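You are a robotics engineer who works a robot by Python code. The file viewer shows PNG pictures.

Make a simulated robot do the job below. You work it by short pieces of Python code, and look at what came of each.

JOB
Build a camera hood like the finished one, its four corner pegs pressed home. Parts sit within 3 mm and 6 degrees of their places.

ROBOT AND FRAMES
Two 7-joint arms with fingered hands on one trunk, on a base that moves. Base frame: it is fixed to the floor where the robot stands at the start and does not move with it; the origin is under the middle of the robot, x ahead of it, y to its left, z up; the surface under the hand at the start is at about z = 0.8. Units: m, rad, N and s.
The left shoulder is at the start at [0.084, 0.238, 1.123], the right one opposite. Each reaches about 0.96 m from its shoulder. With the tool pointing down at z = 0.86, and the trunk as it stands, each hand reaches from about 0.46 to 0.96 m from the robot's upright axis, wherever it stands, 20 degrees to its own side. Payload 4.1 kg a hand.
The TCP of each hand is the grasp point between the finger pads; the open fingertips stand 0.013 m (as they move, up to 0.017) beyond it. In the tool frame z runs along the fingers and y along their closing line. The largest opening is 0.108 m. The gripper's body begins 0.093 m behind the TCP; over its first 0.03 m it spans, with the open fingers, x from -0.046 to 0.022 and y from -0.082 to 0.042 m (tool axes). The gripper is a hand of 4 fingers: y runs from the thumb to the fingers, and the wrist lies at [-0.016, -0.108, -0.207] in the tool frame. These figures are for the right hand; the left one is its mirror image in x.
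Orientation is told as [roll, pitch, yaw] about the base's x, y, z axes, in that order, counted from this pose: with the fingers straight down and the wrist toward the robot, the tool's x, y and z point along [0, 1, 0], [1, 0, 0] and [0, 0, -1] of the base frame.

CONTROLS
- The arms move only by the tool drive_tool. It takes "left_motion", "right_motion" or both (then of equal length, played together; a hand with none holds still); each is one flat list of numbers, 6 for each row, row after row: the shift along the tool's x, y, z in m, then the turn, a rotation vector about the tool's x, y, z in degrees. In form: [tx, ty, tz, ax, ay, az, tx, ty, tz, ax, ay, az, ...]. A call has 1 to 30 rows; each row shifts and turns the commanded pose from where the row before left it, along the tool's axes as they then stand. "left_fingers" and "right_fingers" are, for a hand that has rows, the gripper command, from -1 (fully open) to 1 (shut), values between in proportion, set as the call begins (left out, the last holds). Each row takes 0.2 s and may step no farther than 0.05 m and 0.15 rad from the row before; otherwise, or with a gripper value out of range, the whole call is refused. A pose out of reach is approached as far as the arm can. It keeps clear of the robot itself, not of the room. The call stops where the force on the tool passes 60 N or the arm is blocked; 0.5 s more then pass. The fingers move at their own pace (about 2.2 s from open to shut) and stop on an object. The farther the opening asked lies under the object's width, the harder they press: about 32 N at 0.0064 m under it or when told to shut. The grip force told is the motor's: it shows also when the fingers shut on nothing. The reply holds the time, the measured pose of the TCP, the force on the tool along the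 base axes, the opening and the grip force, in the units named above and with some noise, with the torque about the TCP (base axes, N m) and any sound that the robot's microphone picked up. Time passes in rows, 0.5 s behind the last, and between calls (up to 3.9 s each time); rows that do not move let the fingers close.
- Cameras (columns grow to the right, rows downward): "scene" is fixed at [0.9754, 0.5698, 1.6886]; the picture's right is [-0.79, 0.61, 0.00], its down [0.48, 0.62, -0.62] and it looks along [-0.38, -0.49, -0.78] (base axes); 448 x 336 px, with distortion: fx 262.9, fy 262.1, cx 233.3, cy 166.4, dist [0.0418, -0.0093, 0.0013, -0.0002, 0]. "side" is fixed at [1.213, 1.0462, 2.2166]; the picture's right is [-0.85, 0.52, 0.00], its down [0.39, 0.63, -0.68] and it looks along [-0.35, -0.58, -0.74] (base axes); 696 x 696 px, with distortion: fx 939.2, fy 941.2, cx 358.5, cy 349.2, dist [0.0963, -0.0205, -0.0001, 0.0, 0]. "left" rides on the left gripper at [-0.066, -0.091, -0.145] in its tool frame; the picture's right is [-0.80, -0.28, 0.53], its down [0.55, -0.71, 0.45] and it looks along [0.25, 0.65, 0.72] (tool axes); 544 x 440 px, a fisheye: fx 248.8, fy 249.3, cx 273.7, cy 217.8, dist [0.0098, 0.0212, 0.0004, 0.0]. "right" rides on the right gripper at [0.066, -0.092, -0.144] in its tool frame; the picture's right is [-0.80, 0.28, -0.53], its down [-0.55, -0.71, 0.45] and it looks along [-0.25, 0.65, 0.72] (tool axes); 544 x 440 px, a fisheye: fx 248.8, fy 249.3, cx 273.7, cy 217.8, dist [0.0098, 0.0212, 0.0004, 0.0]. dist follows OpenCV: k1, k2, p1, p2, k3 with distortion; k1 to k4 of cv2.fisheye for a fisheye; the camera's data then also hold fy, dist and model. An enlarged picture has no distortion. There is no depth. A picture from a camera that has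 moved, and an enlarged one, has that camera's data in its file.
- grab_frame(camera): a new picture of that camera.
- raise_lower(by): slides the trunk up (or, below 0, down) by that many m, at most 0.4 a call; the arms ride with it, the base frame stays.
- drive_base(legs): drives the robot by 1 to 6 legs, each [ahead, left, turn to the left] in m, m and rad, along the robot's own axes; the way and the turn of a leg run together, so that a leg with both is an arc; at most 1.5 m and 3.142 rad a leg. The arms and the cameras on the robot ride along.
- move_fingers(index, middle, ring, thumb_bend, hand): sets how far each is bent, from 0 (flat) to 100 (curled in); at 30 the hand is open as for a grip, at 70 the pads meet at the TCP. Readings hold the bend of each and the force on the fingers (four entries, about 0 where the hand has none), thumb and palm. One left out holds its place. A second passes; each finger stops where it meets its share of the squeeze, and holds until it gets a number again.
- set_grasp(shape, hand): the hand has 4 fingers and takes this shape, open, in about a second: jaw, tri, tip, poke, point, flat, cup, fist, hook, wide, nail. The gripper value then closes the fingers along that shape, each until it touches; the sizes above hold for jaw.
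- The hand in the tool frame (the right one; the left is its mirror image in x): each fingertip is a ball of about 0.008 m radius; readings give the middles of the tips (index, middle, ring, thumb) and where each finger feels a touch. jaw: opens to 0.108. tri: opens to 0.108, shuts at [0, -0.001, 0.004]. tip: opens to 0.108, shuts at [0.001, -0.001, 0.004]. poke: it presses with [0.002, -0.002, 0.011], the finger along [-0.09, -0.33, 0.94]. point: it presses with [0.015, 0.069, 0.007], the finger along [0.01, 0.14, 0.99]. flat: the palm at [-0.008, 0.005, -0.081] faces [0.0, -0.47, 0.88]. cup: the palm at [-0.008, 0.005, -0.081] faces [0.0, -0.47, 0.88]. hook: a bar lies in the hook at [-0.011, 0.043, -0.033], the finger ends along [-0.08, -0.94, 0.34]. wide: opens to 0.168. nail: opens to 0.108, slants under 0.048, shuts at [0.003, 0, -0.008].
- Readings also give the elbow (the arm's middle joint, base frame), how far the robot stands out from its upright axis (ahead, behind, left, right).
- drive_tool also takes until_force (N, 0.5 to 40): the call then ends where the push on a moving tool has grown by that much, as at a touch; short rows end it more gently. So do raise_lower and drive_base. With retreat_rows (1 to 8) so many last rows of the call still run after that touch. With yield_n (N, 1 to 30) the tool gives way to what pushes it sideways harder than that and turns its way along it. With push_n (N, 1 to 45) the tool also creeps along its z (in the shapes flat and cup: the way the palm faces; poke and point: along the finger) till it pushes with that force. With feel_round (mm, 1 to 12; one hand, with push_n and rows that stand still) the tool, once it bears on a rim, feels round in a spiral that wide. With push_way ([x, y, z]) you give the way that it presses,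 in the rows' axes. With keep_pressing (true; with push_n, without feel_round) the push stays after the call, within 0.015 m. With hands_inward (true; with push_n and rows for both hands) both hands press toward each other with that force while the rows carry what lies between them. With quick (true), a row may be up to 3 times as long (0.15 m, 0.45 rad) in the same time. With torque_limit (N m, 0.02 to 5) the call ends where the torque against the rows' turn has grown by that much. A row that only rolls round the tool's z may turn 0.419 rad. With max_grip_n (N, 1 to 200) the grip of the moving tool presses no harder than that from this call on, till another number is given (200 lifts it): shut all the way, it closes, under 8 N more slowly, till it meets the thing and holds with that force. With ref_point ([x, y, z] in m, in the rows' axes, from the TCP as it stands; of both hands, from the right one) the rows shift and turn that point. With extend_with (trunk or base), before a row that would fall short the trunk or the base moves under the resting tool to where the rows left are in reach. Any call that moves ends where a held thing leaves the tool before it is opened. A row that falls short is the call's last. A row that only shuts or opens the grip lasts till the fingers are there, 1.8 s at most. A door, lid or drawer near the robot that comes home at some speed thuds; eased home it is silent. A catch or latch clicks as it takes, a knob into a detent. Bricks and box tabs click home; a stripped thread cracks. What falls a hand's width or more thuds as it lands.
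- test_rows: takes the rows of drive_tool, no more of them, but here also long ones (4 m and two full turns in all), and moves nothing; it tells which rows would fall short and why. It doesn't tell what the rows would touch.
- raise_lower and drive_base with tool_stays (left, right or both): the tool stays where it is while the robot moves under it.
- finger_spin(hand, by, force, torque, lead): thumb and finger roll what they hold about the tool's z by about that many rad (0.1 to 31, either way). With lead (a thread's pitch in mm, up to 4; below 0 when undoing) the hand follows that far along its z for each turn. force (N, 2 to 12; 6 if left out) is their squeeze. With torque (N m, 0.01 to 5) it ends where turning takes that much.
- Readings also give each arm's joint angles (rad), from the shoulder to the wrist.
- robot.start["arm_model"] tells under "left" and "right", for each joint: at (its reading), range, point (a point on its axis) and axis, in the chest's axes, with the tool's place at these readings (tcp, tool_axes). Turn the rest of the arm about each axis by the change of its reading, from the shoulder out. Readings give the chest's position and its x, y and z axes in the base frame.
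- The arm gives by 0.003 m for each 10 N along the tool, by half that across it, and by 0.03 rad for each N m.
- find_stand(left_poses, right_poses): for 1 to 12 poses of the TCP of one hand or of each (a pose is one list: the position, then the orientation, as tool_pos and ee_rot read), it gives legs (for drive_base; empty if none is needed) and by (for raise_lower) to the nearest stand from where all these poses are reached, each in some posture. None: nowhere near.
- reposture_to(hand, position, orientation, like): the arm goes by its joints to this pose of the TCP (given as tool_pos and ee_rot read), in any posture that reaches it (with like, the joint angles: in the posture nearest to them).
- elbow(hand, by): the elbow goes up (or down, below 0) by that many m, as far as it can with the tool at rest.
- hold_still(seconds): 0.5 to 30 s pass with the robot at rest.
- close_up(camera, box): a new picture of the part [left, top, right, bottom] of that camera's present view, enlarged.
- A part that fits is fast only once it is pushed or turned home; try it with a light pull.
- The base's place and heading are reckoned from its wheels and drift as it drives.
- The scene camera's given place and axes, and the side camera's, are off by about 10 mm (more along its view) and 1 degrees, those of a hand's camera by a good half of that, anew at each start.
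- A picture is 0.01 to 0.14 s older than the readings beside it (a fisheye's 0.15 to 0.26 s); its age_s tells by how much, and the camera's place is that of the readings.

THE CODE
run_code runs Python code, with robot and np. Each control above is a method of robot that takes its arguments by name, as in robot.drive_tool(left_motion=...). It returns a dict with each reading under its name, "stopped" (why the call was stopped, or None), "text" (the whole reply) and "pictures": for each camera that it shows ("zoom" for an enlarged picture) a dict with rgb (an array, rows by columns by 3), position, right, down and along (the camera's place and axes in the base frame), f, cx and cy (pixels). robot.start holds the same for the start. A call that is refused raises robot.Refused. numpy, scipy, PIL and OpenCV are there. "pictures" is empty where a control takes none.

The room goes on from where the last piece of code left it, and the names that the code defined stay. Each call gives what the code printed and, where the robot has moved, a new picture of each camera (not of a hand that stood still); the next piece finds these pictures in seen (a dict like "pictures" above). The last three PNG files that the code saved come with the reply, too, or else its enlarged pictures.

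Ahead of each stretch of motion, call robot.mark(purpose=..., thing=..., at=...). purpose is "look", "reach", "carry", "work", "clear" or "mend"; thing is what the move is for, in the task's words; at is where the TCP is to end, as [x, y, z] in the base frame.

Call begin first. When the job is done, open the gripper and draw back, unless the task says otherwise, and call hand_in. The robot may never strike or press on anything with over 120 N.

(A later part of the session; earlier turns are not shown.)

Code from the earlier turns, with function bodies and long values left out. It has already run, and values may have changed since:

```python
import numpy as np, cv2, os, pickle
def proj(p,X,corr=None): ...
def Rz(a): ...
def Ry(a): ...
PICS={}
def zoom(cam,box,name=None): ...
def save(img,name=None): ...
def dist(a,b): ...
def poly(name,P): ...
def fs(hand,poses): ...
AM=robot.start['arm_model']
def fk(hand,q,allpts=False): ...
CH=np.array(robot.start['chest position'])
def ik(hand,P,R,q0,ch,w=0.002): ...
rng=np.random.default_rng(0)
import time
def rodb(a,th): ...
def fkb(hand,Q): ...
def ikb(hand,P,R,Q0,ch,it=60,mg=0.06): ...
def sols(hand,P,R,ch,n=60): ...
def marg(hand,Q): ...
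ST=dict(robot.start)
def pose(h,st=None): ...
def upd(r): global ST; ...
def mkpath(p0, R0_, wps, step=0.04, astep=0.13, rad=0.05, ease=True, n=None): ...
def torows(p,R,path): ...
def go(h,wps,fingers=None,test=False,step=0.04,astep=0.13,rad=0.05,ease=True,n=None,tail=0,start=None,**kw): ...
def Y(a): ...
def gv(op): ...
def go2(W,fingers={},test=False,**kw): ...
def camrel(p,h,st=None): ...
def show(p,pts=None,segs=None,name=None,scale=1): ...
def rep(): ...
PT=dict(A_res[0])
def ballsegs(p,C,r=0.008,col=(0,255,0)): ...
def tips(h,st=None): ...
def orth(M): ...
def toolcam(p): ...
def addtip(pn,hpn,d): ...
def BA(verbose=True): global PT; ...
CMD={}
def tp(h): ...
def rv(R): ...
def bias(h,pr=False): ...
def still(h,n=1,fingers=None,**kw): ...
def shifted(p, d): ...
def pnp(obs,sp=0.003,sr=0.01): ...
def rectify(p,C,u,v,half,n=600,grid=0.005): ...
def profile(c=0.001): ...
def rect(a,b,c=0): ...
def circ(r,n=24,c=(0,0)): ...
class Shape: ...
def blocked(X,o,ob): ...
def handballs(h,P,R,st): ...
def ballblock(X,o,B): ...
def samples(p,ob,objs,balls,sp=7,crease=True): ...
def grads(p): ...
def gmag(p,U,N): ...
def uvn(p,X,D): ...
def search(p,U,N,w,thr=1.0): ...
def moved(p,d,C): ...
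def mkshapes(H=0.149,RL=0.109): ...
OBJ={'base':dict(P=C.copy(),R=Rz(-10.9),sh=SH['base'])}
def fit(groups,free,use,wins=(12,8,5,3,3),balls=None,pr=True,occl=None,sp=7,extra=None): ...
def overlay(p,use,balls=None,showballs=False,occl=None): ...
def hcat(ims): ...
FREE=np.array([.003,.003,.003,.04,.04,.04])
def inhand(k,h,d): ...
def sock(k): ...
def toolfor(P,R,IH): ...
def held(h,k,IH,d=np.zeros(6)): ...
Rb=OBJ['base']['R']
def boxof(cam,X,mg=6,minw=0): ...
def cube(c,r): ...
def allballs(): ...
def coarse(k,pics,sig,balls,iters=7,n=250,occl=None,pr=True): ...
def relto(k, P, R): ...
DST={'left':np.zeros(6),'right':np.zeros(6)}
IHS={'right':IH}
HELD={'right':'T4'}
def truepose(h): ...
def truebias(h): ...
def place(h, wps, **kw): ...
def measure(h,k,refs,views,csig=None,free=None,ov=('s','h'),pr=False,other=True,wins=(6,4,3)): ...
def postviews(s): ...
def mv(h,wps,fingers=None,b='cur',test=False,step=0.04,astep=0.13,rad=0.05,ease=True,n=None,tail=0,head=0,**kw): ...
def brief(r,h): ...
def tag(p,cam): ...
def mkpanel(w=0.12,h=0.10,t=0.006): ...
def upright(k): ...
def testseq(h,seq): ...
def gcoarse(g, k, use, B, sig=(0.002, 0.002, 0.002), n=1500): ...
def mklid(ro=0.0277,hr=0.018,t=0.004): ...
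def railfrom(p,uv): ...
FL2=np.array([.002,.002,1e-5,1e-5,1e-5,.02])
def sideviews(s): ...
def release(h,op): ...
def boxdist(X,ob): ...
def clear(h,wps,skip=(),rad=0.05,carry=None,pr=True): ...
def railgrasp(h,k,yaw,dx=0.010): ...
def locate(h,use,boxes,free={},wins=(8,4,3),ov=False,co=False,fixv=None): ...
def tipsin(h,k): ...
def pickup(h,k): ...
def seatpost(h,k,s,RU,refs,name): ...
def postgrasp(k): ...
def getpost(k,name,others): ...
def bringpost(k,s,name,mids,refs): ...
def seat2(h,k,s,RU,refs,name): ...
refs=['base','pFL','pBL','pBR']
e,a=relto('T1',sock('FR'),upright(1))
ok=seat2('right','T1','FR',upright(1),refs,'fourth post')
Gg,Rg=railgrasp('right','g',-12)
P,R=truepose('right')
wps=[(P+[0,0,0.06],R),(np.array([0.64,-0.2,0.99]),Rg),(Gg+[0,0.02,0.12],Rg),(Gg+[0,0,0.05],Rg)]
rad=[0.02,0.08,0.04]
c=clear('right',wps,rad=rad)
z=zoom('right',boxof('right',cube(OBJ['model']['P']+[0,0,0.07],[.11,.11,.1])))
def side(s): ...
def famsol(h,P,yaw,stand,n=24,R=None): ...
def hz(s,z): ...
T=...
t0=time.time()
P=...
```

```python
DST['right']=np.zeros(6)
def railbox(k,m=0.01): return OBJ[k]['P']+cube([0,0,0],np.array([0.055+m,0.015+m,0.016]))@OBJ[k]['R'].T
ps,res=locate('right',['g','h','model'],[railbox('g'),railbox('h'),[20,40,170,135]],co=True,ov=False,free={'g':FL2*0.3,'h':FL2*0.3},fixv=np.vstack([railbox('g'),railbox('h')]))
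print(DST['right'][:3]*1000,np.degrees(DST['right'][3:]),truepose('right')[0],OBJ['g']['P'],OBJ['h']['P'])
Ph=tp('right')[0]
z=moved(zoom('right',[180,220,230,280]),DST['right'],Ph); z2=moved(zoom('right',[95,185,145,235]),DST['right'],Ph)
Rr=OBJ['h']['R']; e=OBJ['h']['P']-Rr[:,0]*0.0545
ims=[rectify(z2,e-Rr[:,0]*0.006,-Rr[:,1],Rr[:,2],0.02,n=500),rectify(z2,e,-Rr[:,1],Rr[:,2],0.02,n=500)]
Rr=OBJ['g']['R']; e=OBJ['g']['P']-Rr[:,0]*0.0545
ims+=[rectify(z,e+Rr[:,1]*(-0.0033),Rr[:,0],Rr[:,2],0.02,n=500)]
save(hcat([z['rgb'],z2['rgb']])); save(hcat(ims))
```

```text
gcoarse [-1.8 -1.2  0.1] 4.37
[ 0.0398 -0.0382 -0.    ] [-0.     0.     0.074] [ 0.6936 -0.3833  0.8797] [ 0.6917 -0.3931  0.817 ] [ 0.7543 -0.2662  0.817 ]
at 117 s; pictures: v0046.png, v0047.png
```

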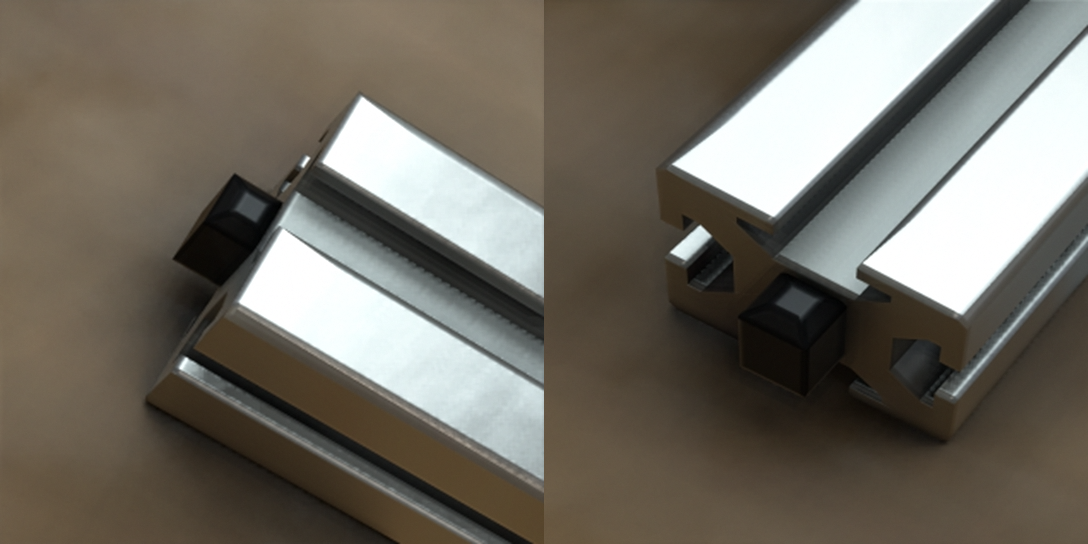

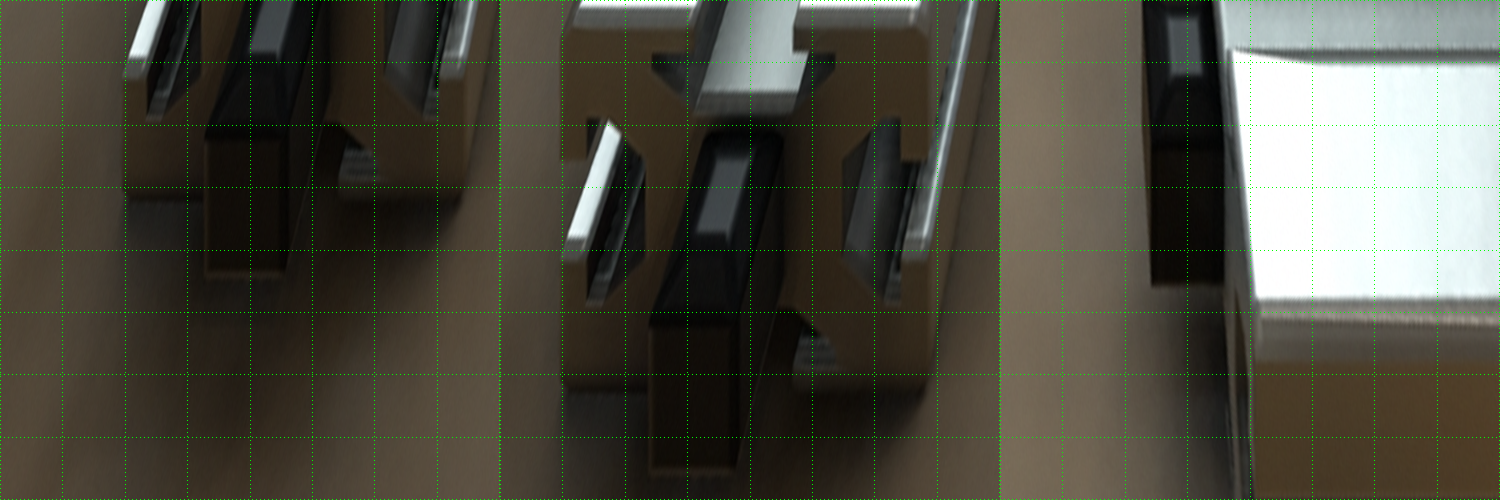

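```python
for k in 'abcdefgh': OBJ['r'+k]=OBJ.pop(k)
DST['right']=np.zeros(6)
ps,res=locate('right',['rg','rh'],[railbox('rg'),railbox('rh')],co=True,ov=False,free={'rg':FL2*0.3,'rh':FL2*0.3},fixv=np.vstack([railbox('rg'),railbox('rh')]))
print(DST['right'][:3]*1000,np.degrees(DST['right'][3:]),truepose('right')[0],OBJ['rg']['P'],OBJ['rh']['P'])
save(hcat([overlay(p,['rg','rh'],allballs()) for p in ps['h']]))
def railgrasp(h,k,yaw,dx=0.002):
    a=np.degrees(np.arctan2(OBJ[k]['R'][1,0],OBJ[k]['R'][0,0]))-90; a+=180*np.round((yaw-a)/180); R=Y(a)
    return OBJ[k]['P']+[0,0,0.0128]-R@np.array([dx if h=='left' else -dx,-0.0015,0]),R
G,RG=railgrasp('right','rg',-12); print((truepose('right')[0]-G)*1000)
assert np.abs(DST['right'][:3]).max()<0.005
robot.mark(purpose='reach',thing='lower front rail',at=list(map(float,G)))
mv('right',[(G+[0,0,0.022],RG),(G,RG)],step=0.018,rad=0.008)
still('right',4,fingers=1,max_grip_n=15)
ps,res=locate('right',['rg','rh'],[railbox('rg'),railbox('rh')],free={'rg':FREE*0.5},fixv=np.vstack([railbox('rg'),railbox('rh')]))
print(tipsin('right','rg'),ST['right_finger forces']); save(hcat([overlay(p,['rg','rh'],allballs()) for p in ps['h'][:1]+ps['s']]))
```

```text
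gcoarse [-2.  -1.4  0.5] 4.81
[-2.6925 -1.178   2.6261] [-0.073   0.0578  0.0917] [ 0.6909 -0.3845  0.8823] [ 0.6917 -0.3933  0.817 ] [ 0.7544 -0.2662  0.817 ]
[-2.6662  7.1803 52.5261]
t=117.9 pos=[0.6959, -0.3915, 0.8265] rot=[  0.11  -0.17 -11.75] F=[0.0, -0.4, 0.1] T=[-0.02, 0.01, -0.02] open=0.0483 grip=0.1
t=120.0 pos=[0.6961, -0.3915, 0.8269] rot=[  0.11  -0.17 -11.75] F=[0.6, -0.6, 0.6] T=[0.01, -0.04, -0.04] open=0.0247 grip=15.0 right_mean force: [0.05, 0.03, 0.23] right_touch: [[0.0086, 0.0129, 0.0057], [-0.008, 0.0131, 0.0037], -, [-0.0014, -0.0178, 0.0027]]
[[-11.9  21.4   5. ]
 [  7.5  22.2   7.2]
 [ -0.6 -20.4   7.5]] [7.9, 5.2, 0.1, 0.0, 13.0, 0.1]
at 120 s; pictures: scene, right, side, v0048.png, v0049.png
```

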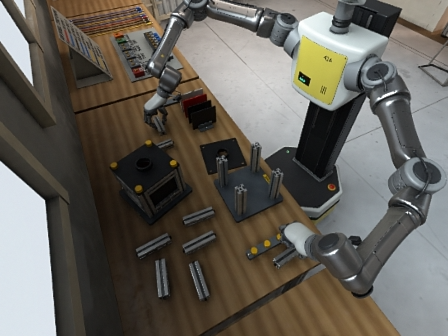

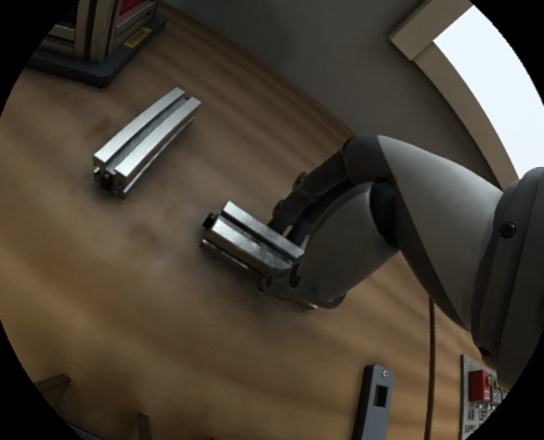

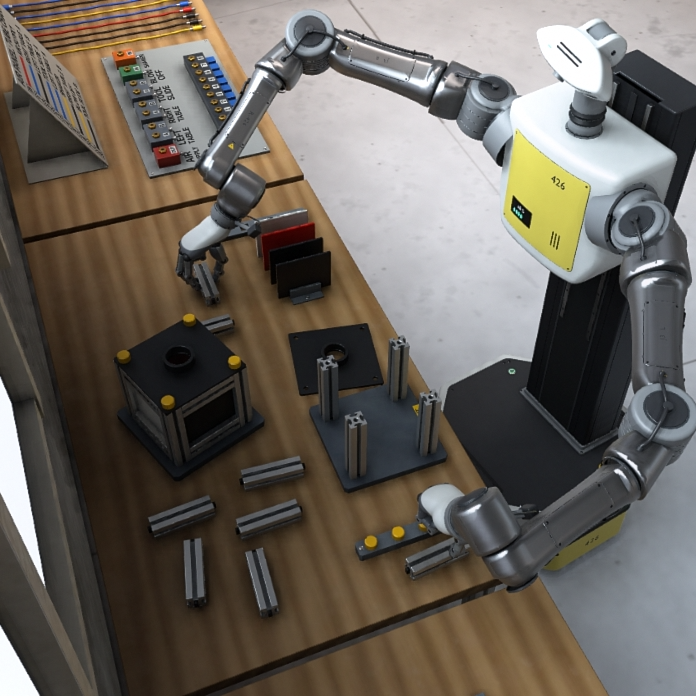

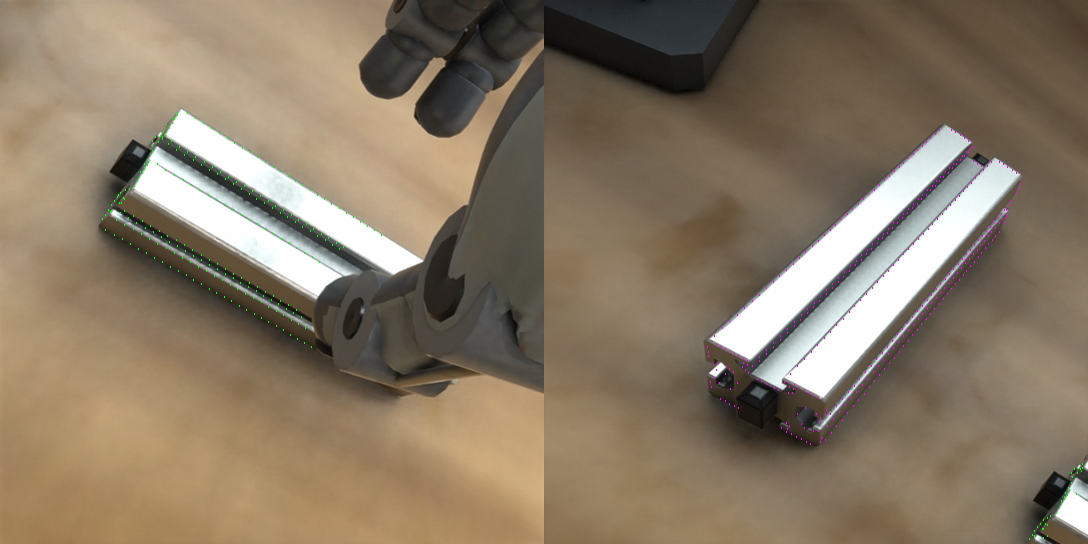

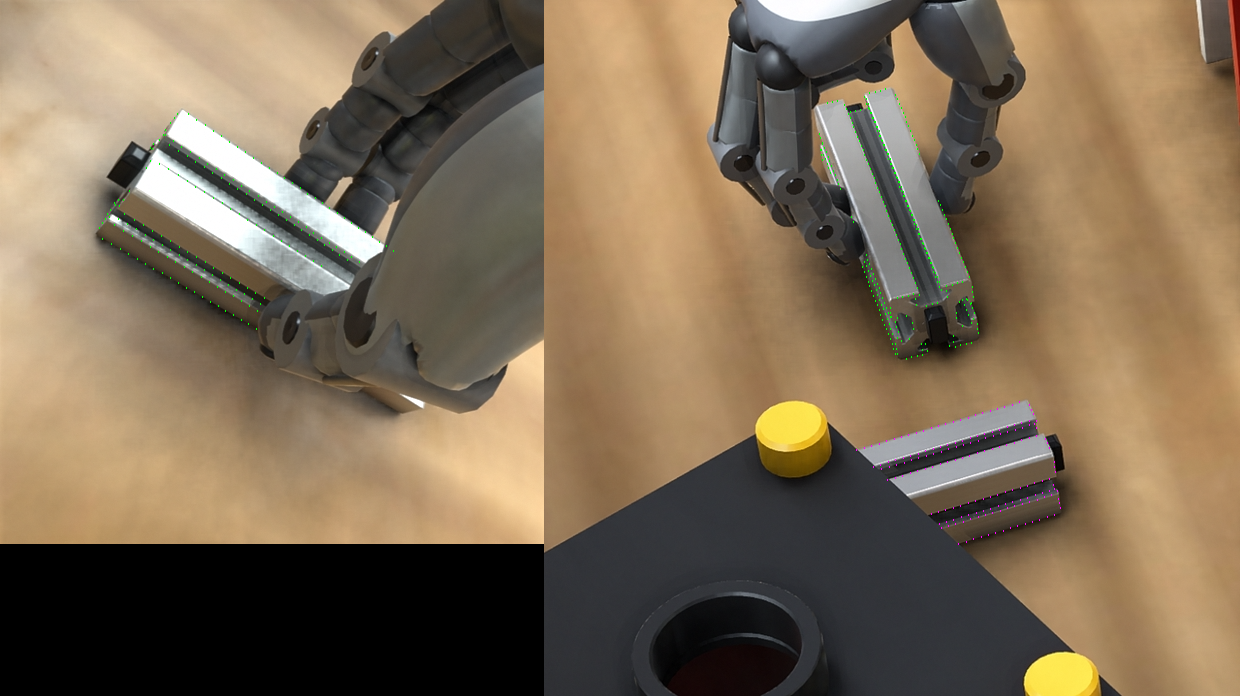

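```python
def endoff(p,k):
    ob=OBJ[k]; S,D,Wt=samples(p,ob,[ob],None,4); m=(np.abs(D[:,0])<0.1)&(S[:,2]>0.0145); S,D=S[m],D[m]
    X=ob['P']+S@ob['R'].T; U,N=uvn(p,X,D@ob['R'].T); T,ok,g=search(p,U,N,4); J=((proj(p,X+ob['R'][:,0]*1e-3)-U)*N).sum(1); e=((T-U)*N).sum(1)/J
    return [round(float(np.median(e[ok&(np.sign(S[:,0])==s)])),2) for s in(-1,1)]
for k,pn in [('ra','s_rails'),('rb','s_rails'),('rc','s_rails'),('rf','s_rail1')]: print(k,endoff(PICS[pn],k))
pickup('right','rg')
ENDS={'front':('pFR','pFL'),'left':('pFL','pBL'),'back':('pBR','pBL'),'right':('pFR','pBR')}
def slotframe(s,k):
    # middle between the two posts at their tops, and the part's axes there
    a,b=[OBJ[q] for q in ENDS[s]]; ta=a['P']+a['R'][:,2]*0.149; tb=b['P']+b['R'][:,2]*0.149
    u=tb-ta; gap=np.linalg.norm(u)-0.03; u[2]=0; u/=np.linalg.norm(u)
    if k is not None and u@OBJ[k]['R'][:,0]<0: u=-u
    return np.r_[(ta+tb)[:2]/2,0.8164+0.149],np.c_[u,np.cross([0,0,1],u),[0,0,1]],gap
def sideviews2(s,z=0.17):
    a,b=[OBJ[q]['P'] for q in ENDS[s]]; m=(a+b)/2
    top=np.vstack([cube(a+[0,0,0.15],[.02,.02,.035]),cube(b+[0,0,0.15],[.02,.02,.035])])
    al=np.vstack([top,cube(a,[.03,.03,0]),cube(b,[.03,.03,0])])
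    return a,b,top,al
def railviews(h,s):
    a,b,top,al=sideviews2(s); P,R=truepose(h); sg=1 if h=='right' else -1
    near=a if (a-P)@R[:,0]*sg>0 else b; far=b if near is a else a; u=(far-near)/0.14
    return dict(fix=al,other=top,hand=[np.vstack([cube(near+[0,0,0.145],[.018,.018,.015]),cube(near+u*0.04+[0,0,0.17],[.018,.018,.018])]),al])
Cs,Rs,gap=slotframe('front','rg'); print(Cs,gap)
Ph,Rh=toolfor(Cs+[0,0,0.015+0.010],Rs,IHS['right']); P,R=truepose('right')
wps=[(P+[0,0,0.05],R),(np.array([0.62,-0.12,1.03]),Rh),(Ph+[0,-0.02,0.03],Rh),(Ph,Rh)]; rad=[0.03,0.08,0.025]
c=clear('right',wps,rad=rad,carry='rg'); assert c>-0.001 and mv('right',wps,test=True,rad=rad)
robot.mark(purpose='carry',thing='lower front rail',at=list(map(float,Ph)))
mv('right',wps,rad=rad); print(ST['right_fingertips'],ST['right_finger forces'])
DST['right']=np.array([0,-.0005,-.001,0,0,0])
POSTF=np.array([.0005,.0005,.0002,.004,.004,.01])
for q in ['pFL','pFR','pBL','pBR']: OBJ[q]['piv']=np.array([0,0,0.02])
allp=['base','pFL','pFR','pBL','pBR']
ps,res=measure('right','rg',allp,railviews('right','front'),csig=[.0015,.0015,.0015,.02,.02,.02],free={q:POSTF for q in ENDS['front']},pr=True)
def railerr(k,s):
    Cs,Rs,gap=slotframe(s,k); e=Rs.T@(OBJ[k]['P']-Cs)*1000; a=rv(Rs.T@OBJ[k]['R']); print('  %s: along %.2f across %.2f up %.2f | roll %.2f pitch %.2f yaw %.2f | gap %.2f'%(k,*e,*a,gap*1000)); return e,a
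railerr('rg','front'); print(tipsin('right','rg'))
```

```text
numpy/_core/fromnumeric.py:3860: RuntimeWarning: Mean of empty slice.
  return _methods._mean(a, axis=axis, dtype=dtype,
numpy/_core/_methods.py:144: RuntimeWarning: invalid value encountered in scalar divide
  ret = ret.dtype.type(ret / rcount)
ra [nan, 0.0]
rb [0.07, 0.08]
rc [nan, -0.14]
rf [0.38, -0.02]
[0.5292 0.1572 0.9654] 0.11012051079665833
  clearance pFR:10(@66/191) table:10(@0/87) pFL:10(@66/187) rh:51(@8/137)
19 rows: every row is in reach
t=124.4 pos=[0.5354, 0.16, 1.0017] rot=[  0.29   0.34 -11.52] F=[0.6, 0.2, -0.5] T=[0.03, 0.02, 0.05] open=0.0239 grip=15.1 right_touch: [[0.0099, 0.0124, 0.0044], [-0.009, 0.0132, 0.004], -, [-0.0009, -0.0172, 0.003]]
[[0.0103, 0.018, 0.0039], [-0.0093, 0.0194, 0.0047], [-0.027, -0.0046, -0.0711], [-0.0014, -0.0231, 0.0028]] [7.8, 5.5, 0.0, 0.0, 13.0, 0.1]
  coarse rg [-0.4  0.5  0. ] [1.6 0.6 1.1] score 5.17
  c d [-0.92 -0.14  0.28] [ 0.  0. -0.] sd [0.35 0.38 0.65] [0.01 0.01 0.01]
  h d [-0.35  0.2  -0.67] [-0.01  0.13 -0.05] sd [0.17 0.17 0.27] [0.06 0.05 0.06]
  o d [-1.53  0.17 -1.25] [-0.09 -0.02 -0.04] sd [0.38 0.63 0.43] [0.09 0.09 0.07]
  rg d [ 0.29  0.34 -0.09] [-0.06  0.11  0.18] sd [0.11 0.19 0.18] [0.12 0.21 0.1 ]
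  pFR d [-0.01 -0.03 -0.06] [-0.    0.07 -0.02] sd [0.13 0.17 0.18] [0.16 0.1  0.38]
  pFL d [0.1  0.2  0.12] [ 0.01 -0.01 -0.03] sd [0.13 0.15 0.16] [0.07 0.06 0.21]
   s0/base:82/83~0.5 s0/pFL:320/328~0.2 s0/pFR:172/178~0.2 s0/pBL:298/306~0.3 s0/pBR:100/101~0.5 s0/rg:176/178~0.3 c0/base:76/78~0.4 c0/pFL:125/130~0.4 c0/pFR:87/92~0.4 c0/pBL:108/109~0.3 c0/pBR:126/131~0.3 c0/rg:78/80~0.6 h0/base:75/77~0.8 h0/pFL:219/223~0.2 h0/pFR:37/37~0.1 h0/pBL:110/110~0.3 h0/rg:193/206~0.3 h1/base:128/131~0.6 h1/pFL:109/111~0.4 h1/pFR:116/124~0.3 h1/pBL:105/107~0.4 h1/rg:157/178~0.4 o0/base:2/2~0.4 o0/pFL:129/130~0.3 o0/pFR:33/33~0.4 o0/pBR:25/25~0.5 o0/rg:107/123~0.4
  station [-0.3  0.2 -0.7] [-0.01  0.13 -0.05] inhand [-0.0014 -0.003   0.0102]
  rg: along -2.59 across 2.03 up 25.41 | roll -1.33 pitch 1.45 yaw 0.96 | gap 110.31
[[-11.3  21.2   6.4]
 [  8.4  22.1   6.1]
 [ -0.7 -20.2   7.1]]
at 124 s; pictures: scene, right, side, v0050.png
```

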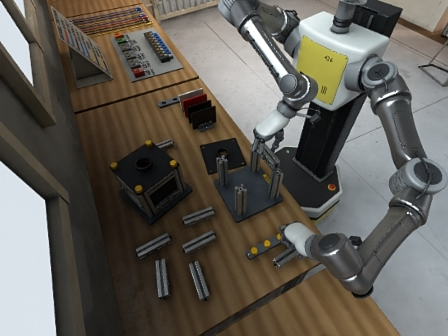

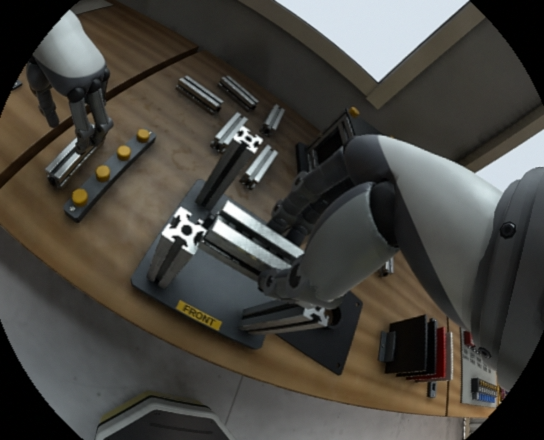

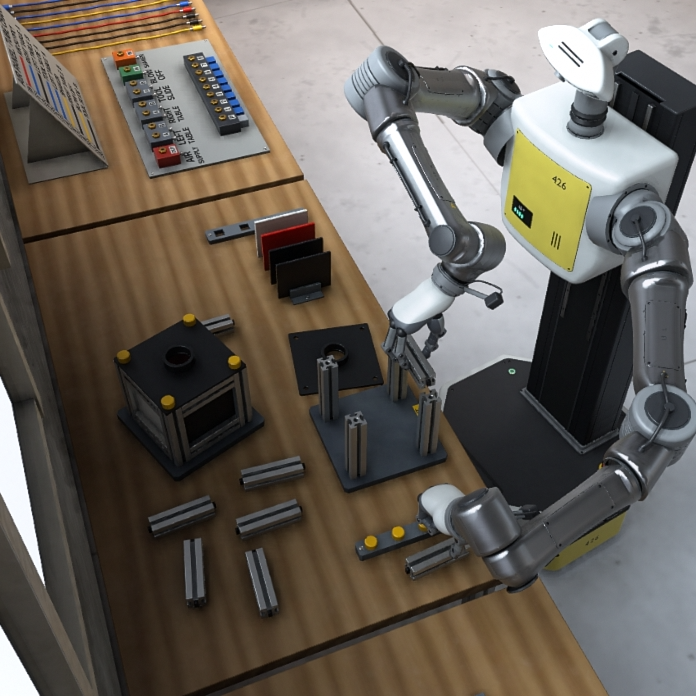

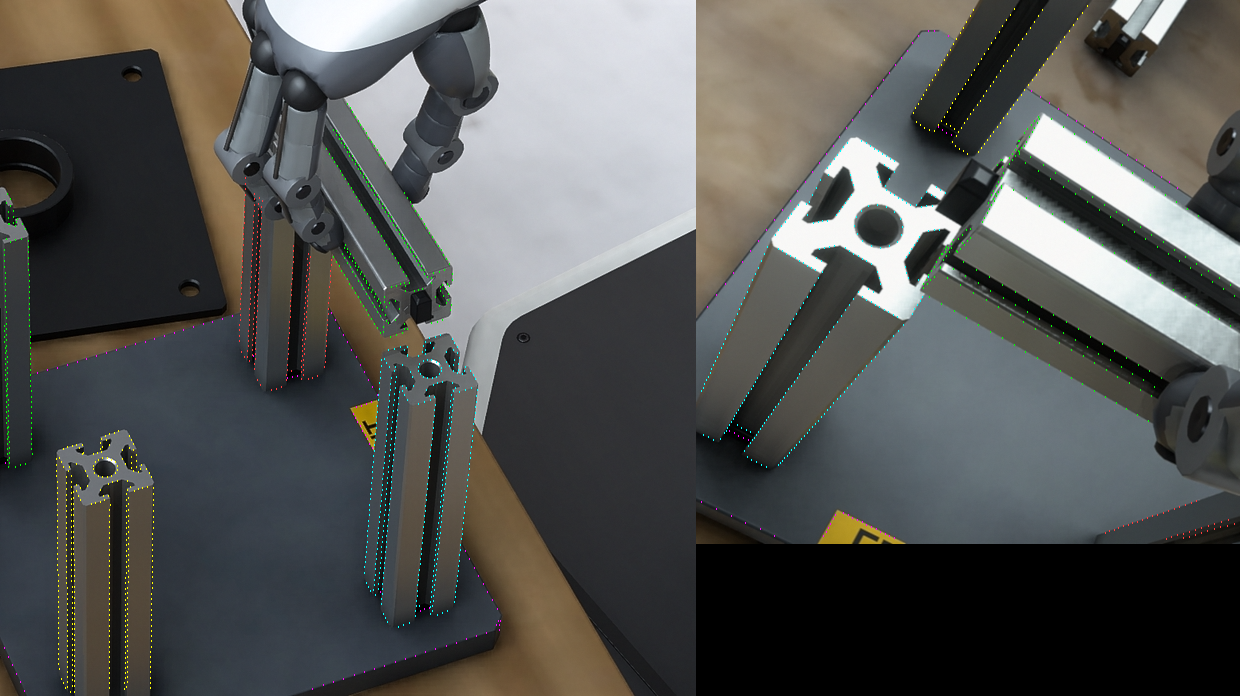

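```python
def enter(h,k,s,th=3.0,hz=0.015,zend=-0.004,uf=4):
    Cs,Rs,gap=slotframe(s,k); e,a=railerr(k,s); sg=1 if a[1]>=0 else -1
    def W(x,z,t): return (Cs+Rs@np.array([sg*x*1e-3,0,z*1e-3]),Rs@Ry(sg*t))
    wps=[W(-0.6,21,th),W(-0.6,14.8,th),W(2.2,14.6,th),W(1.6,9.5,1.2),W(0.3,2,0),W(0,zend*1000,0)]
    return place(h,wps,step=0.003,astep=0.02,rad=0.0006,ease=False,until_force=uf)
robot.mark(purpose='work',thing='lower front rail',at=list(map(float,toolfor(np.r_[Cs[:2],0.8314],Rs,IHS['right'])[0])))
r=enter('right','rg','front')
POSTT=np.array([.0005,.0005,.0002,.02,.02,.02])
ps,res=measure('right','rg',allp,railviews('right','front'),csig=[.001,.001,.001,.015,.015,.015],free={q:POSTT for q in ENDS['front']})
railerr('rg','front'); print(tipsin('right','rg'))
for q in ENDS['front']: print(q,np.round(Rb.T@OBJ[q]['R'][:,2]*149,1))
```

```text
rg: along -2.59 across 2.03 up 25.41 | roll -1.33 pitch 1.45 yaw 0.96 | gap 110.31
t=127.3 pos=[0.5318, 0.1593, 0.9708] rot=[ -1.2   -0.92 -12.03] F=[0.0, 0.0, -1.1] T=[0.0, 0.0, 0.01] open=0.0239 grip=15.2 right_touch: [[0.0106, 0.0126, 0.0038], [-0.0092, 0.0127, 0.0046], -, [-0.0015, -0.0172, 0.0029]]
  coarse rg [-0.   0.6  0.2] [-0.5  0.2 -0.1] score 5.15
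  station [ 0.6 -0.6  0.7] [-0.02  0.14 -0.08] inhand [-0.0007 -0.0028  0.0106]
  rg: along -0.96 across 0.05 up -4.53 | roll -0.20 pitch 0.22 yaw 0.42 | gap 110.42
[[-10.6  21.    6.8]
 [  9.1  21.9   6.5]
 [ -0.1 -20.4   7.4]]
pFR [ -0.1   0.1 149. ]
pFL [ -0.2  -0.  149. ]
at 127 s; pictures: scene, right, side, v0051.png
```

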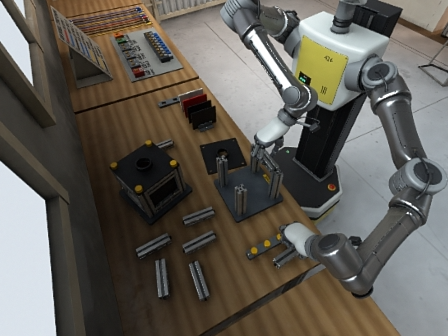

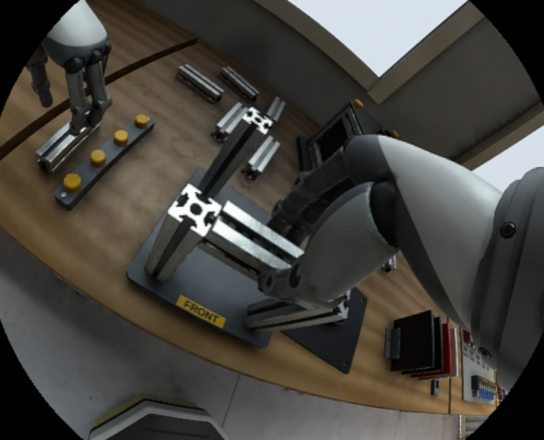

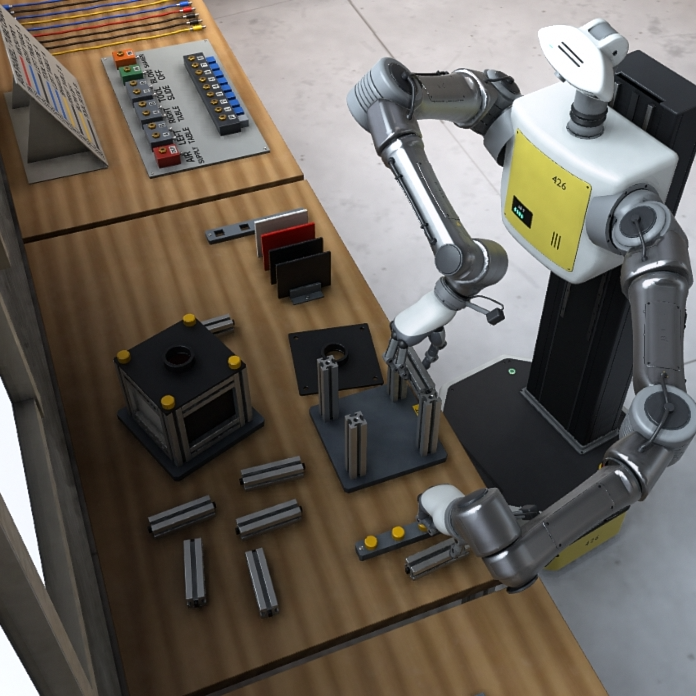

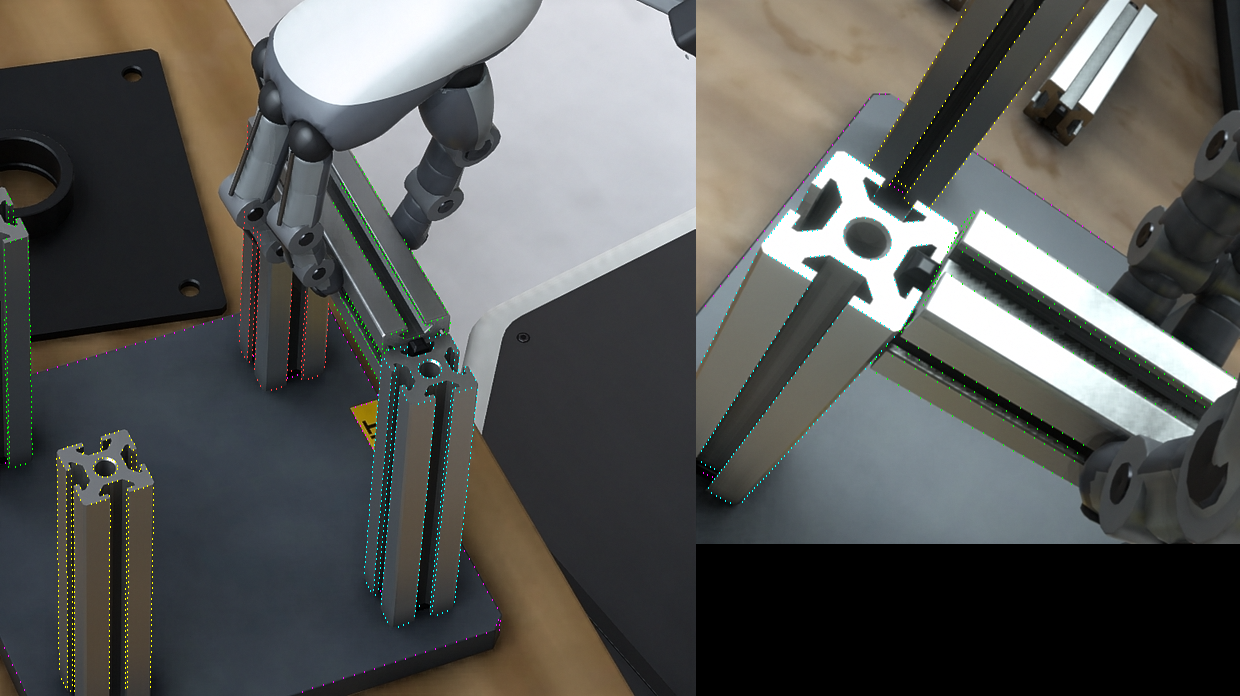

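```python
def slide(h,k,s,zc,over=0.003,uf=5):
    Cs,Rs,gap=slotframe(s,k); a,b=[OBJ[q]['P'] for q in ENDS[s]]; m=(a+b)/2; z0=OBJ[k]['P'][2]
    wps=[(np.r_[m[:2],z0-min(0.012,(z0-zc)/2)],Rs),(np.r_[m[:2],zc-over],Rs)]
    clear(h,[toolfor(p,R,IHS[h]) for p,R in wps],skip=(k,))
    return place(h,wps,step=0.005,rad=0.003,ease=False,until_force=uf)
r=slide('right','rg','front',0.8314)
def lowviews(h,s):
    a,b,top,al=sideviews2(s); P,R=truepose(h); sg=1 if h=='right' else -1
    near=a if (a-P)@R[:,0]*sg>0 else b; far=b if near is a else a; u=(far-near)/0.14
    return dict(fix=al,other=al,hand=[np.vstack([cube(near+[0,0,0.03],[.025,.025,.03]),cube(near+u*0.07+[0,0,0.015],[.018,.018,.018])]),cube(OBJ['base']['P'],[.07,.07,0])])
ps,res=measure('right','rg',allp,lowviews('right','front'),csig=[.001,.001,.001,.015,.015,.015],free={q:POSTT for q in ENDS['front']})
railerr('rg','front'); print(tipsin('right','rg'))
for q in ENDS['front']: print(q,np.round(Rb.T@OBJ[q]['R'][:,2]*149,1),OBJ[q]['P'][2])
```

```text
clearance pFR:9(@13/74) base:11(@13/42) table:24(@13/42) pFL:28(@12/72)
t=133.5 pos=[0.5335, 0.1572, 0.8422] rot=[ -1.32  -1.26 -12.55] F=[0.0, 0.4, 0.1] T=[0.0, 0.03, 0.02] open=0.0255 grip=14.8 right_touch: [[0.01, 0.0128, 0.0036], [-0.0092, 0.0127, 0.0033], -, [-0.001, -0.0168, 0.0033]] stopped in row 27 (right hand): the force on the tool changed by as much as was asked; the commanded pose now lies on the row's line, as far along as 
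  coarse rg [-0.3 -0.1  0.4] [ 0.8 -0.2  0.2] score 5.35
  station [-0.4  0.3 -1. ] [0.03 0.11 0.03] inhand [-0.0016 -0.0032  0.0099]
  rg: along 0.68 across 0.48 up -134.11 | roll 0.32 pitch 0.04 yaw -0.07 | gap 110.92
[[-11.4  21.4   6. ]
 [  8.3  21.3   6.6]
 [ -0.9 -20.    6.7]]
pFR [ -0.2  -0.3 149. ] 0.8165331970165767
pFL [ -0.   0. 149.] 0.8163983073323302
at 134 s; pictures: scene, right, side, v0052.png
```

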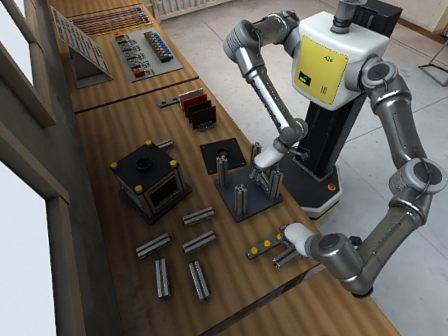

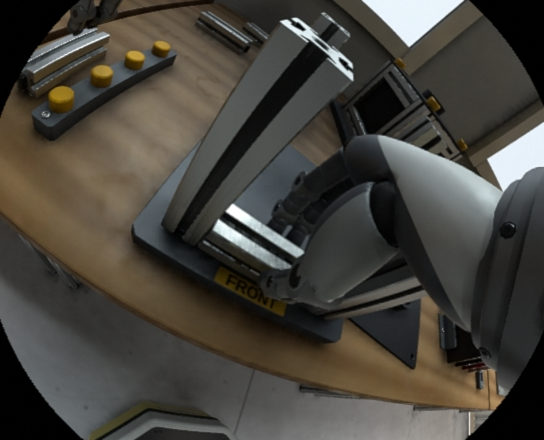

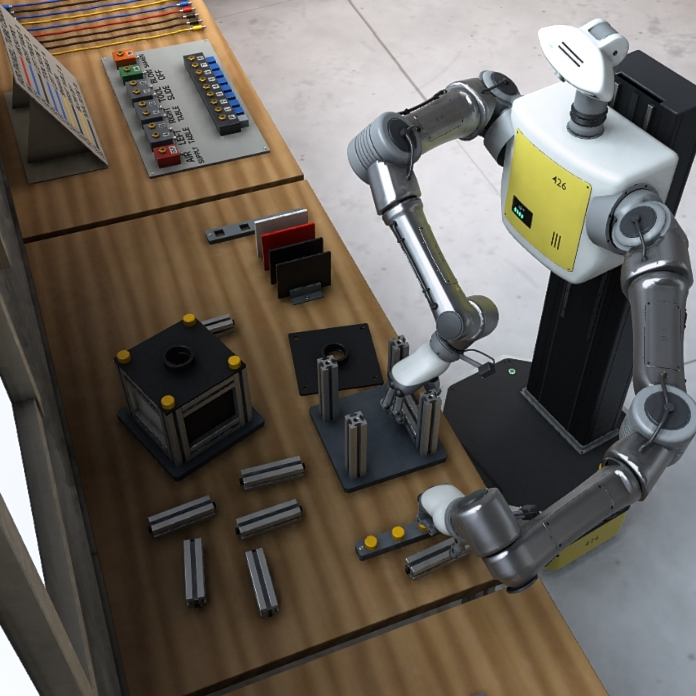

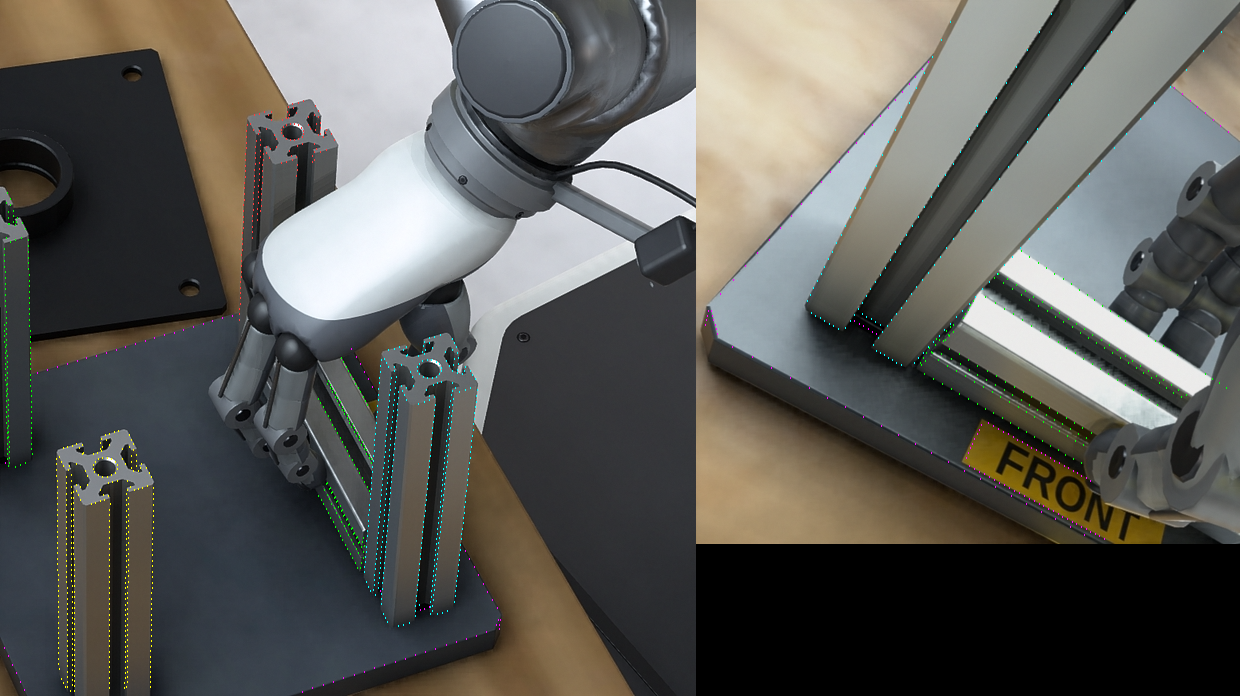

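```python
P,R=truepose('right')
robot.mark(purpose='clear',thing='lower front rail',at=list(map(float,P+[0,0,0.16])))
ok=release('right',0.046); assert ok
HELD.pop('right'); OBJ['lo_front']=OBJ.pop('rg')
def panelgrasp(h,k,yaw,depth=0.014):
    ob=OBJ[k]; a=rv(Rz(np.degrees(np.arctan2(ob['R'][1,0],ob['R'][0,0]))))[2]-90; a+=180*np.round((yaw-a)/180); R=Y(a)
    return ob['P']+ob['R'][:,2]*(0.1-depth+0.0035)-R@np.array([0.001 if h=='left' else -0.001,-0.001,0]),R
G,RG=panelgrasp('right','panC',-101); P,R=truepose('right')
wps=[(P+[0,0,0.175],R),(G+[0.005,0.08,0.08],RG),(G+[0,0,0.04],RG)]; rad=[0.025,0.05]
c=clear('right',wps,rad=rad); assert c>0.002 and mv('right',wps,test=True,rad=rad)
mv('right',[(P+[0,0,0.13],R)],step=0.03,ease=False)
robot.mark(purpose='reach',thing='red panel',at=list(map(float,G)))
mv('right',wps,rad=rad,fingers=gv(0.024))
def ranking(stands):
    for stand in stands:
        out=[]
        for h in T:
            for n,P,y in T[h]:
                if n in('Blo2','Bhi2','Fhi2','lid','Llo','a','P4','F','B','Fh','h','top','BR','P1'): continue
                s=famsol(h,P,y,stand,n=20); out.append(n+':'+('--' if s is None else '%.2f'%s[0]))
        print(stand,' '.join(out))
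ranking([(0.14,0.07,0,0),(0.15,0.10,0,0),(0.13,0.10,-8,0),(0.16,0.07,-5,0),(0.17,0.09,-11,0),(0.18,0.06,-5,0.05)])
save(zoom('right',[150,180,400,400])['rgb'])
```

```text
t=135.5 pos=[0.5317, 0.1572, 0.8418] rot=[ -1.32  -1.26 -12.55] F=[-0.6, -0.4, -0.4] T=[-0.03, 0.02, -0.01] open=0.0462 grip=0.2 right_mean force: [0.1, -0.02, 0.37]
  released True [0.0, 0.1, 0.1, 0.1, 0.0, 0.0]
  clearance lo_front:6(@0/0) pFR:10(@0/73) panD:20(@71/42) base:23(@0/0)
21 rows: every row is in reach
t=137.0 pos=[0.533, 0.1551, 0.9726] rot=[ -1.32  -1.26 -12.55] F=[-0.5, 0.0, -0.6] T=[0.01, -0.01, 0.01] open=0.0462 grip=0.0
t=141.0 pos=[0.4972, -0.3637, 0.9359] rot=[   0.11    0.11 -100.73] F=[0.2, 0.1, 0.5] T=[-0.01, 0.01, 0.02] open=0.025 grip=0.0
(0.14, 0.07, 0, 0) b:0.70 c:-- d:0.32 e:0.11 Rlo:0.55 Rhi:0.56 Lhi:0.64 Blo:0.41 Bhi:0.23 FR:0.35 pA:0.24 pAh:0.25 pD:0.25 R:0.50 Rh:0.39 L:0.35 Lh:0.24 lid2:0.40
(0.15, 0.1, 0, 0) b:0.81 c:-- d:0.25 e:0.12 Rlo:0.59 Rhi:0.43 Lhi:0.60 Blo:-- Bhi:-- FR:0.32 pA:0.21 pAh:0.21 pD:0.27 R:0.52 Rh:0.40 L:0.42 Lh:0.30 lid2:0.33
(0.13, 0.1, -8, 0) b:0.85 c:-- d:0.24 e:0.20 Rlo:0.55 Rhi:0.51 Lhi:0.57 Blo:0.36 Bhi:0.40 FR:0.29 pA:0.37 pAh:0.31 pD:0.40 R:0.45 Rh:0.38 L:0.29 Lh:0.20 lid2:0.49
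(0.16, 0.07, -5, 0) b:0.90 c:-- d:0.20 e:0.28 Rlo:0.48 Rhi:0.43 Lhi:0.52 Blo:0.29 Bhi:0.32 FR:0.23 pA:0.24 pAh:0.28 pD:0.25 R:0.46 Rh:0.43 L:0.29 Lh:0.27 lid2:0.42
(0.17, 0.09, -11, 0) b:0.96 c:-- d:0.07 e:0.45 Rlo:0.39 Rhi:0.36 Lhi:0.41 Blo:0.20 Bhi:0.24 FR:0.15 pA:0.29 pAh:0.33 pD:0.31 R:0.53 Rh:0.41 L:0.25 Lh:0.28 lid2:0.44
(0.18, 0.06, -5, 0.05) b:0.95 c:-- d:0.15 e:0.30 Rlo:0.44 Rhi:0.33 Lhi:0.45 Blo:0.25 Bhi:0.21 FR:0.15 pA:0.22 pAh:0.19 pD:0.21 R:0.54 Rh:0.43 L:0.24 Lh:0.30 lid2:0.45
at 141 s; pictures: scene, right, side, v0053.png
```

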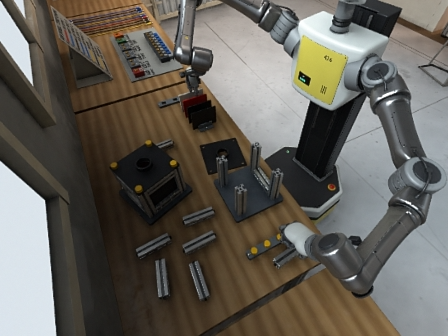

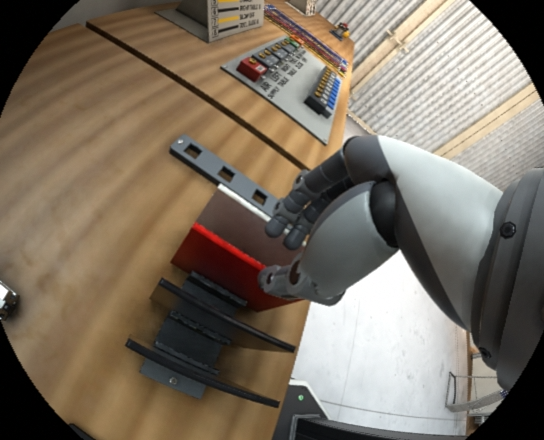

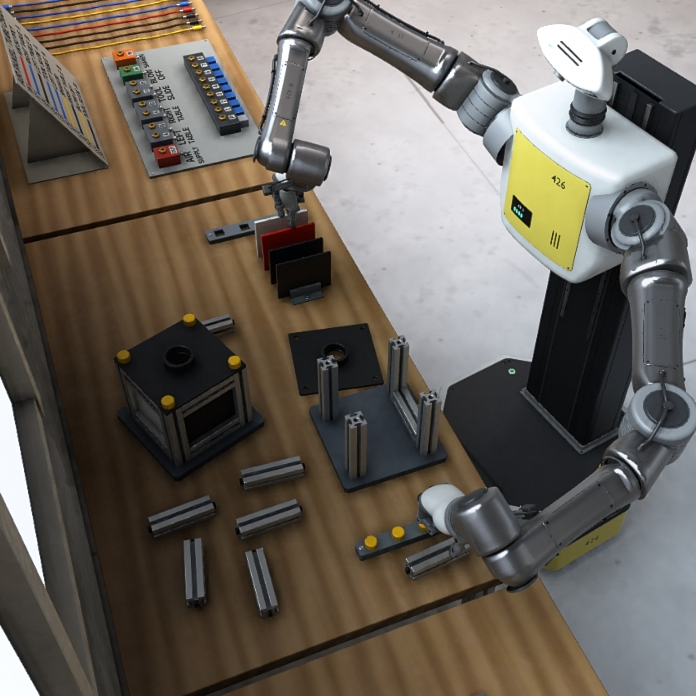

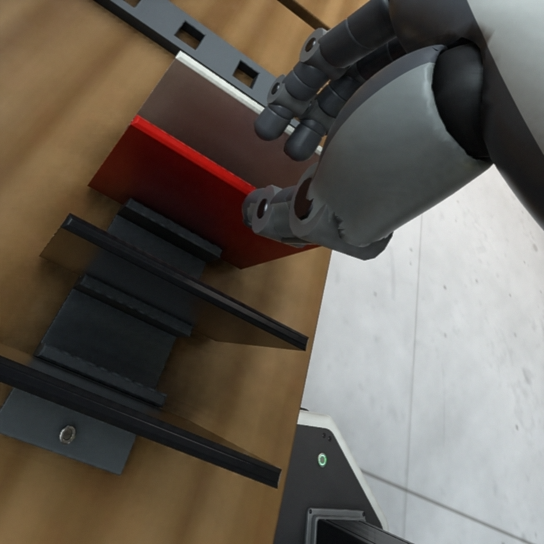

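```python
a=zoom('right',[180,210,225,255]); b=zoom('right',[255,325,305,375]); c=zoom('side',[262,235,312,305])
save(hcat([a['rgb'],b['rgb'],c['rgb']]))
```

```text
at 141 s; pictures: v0054.png
```

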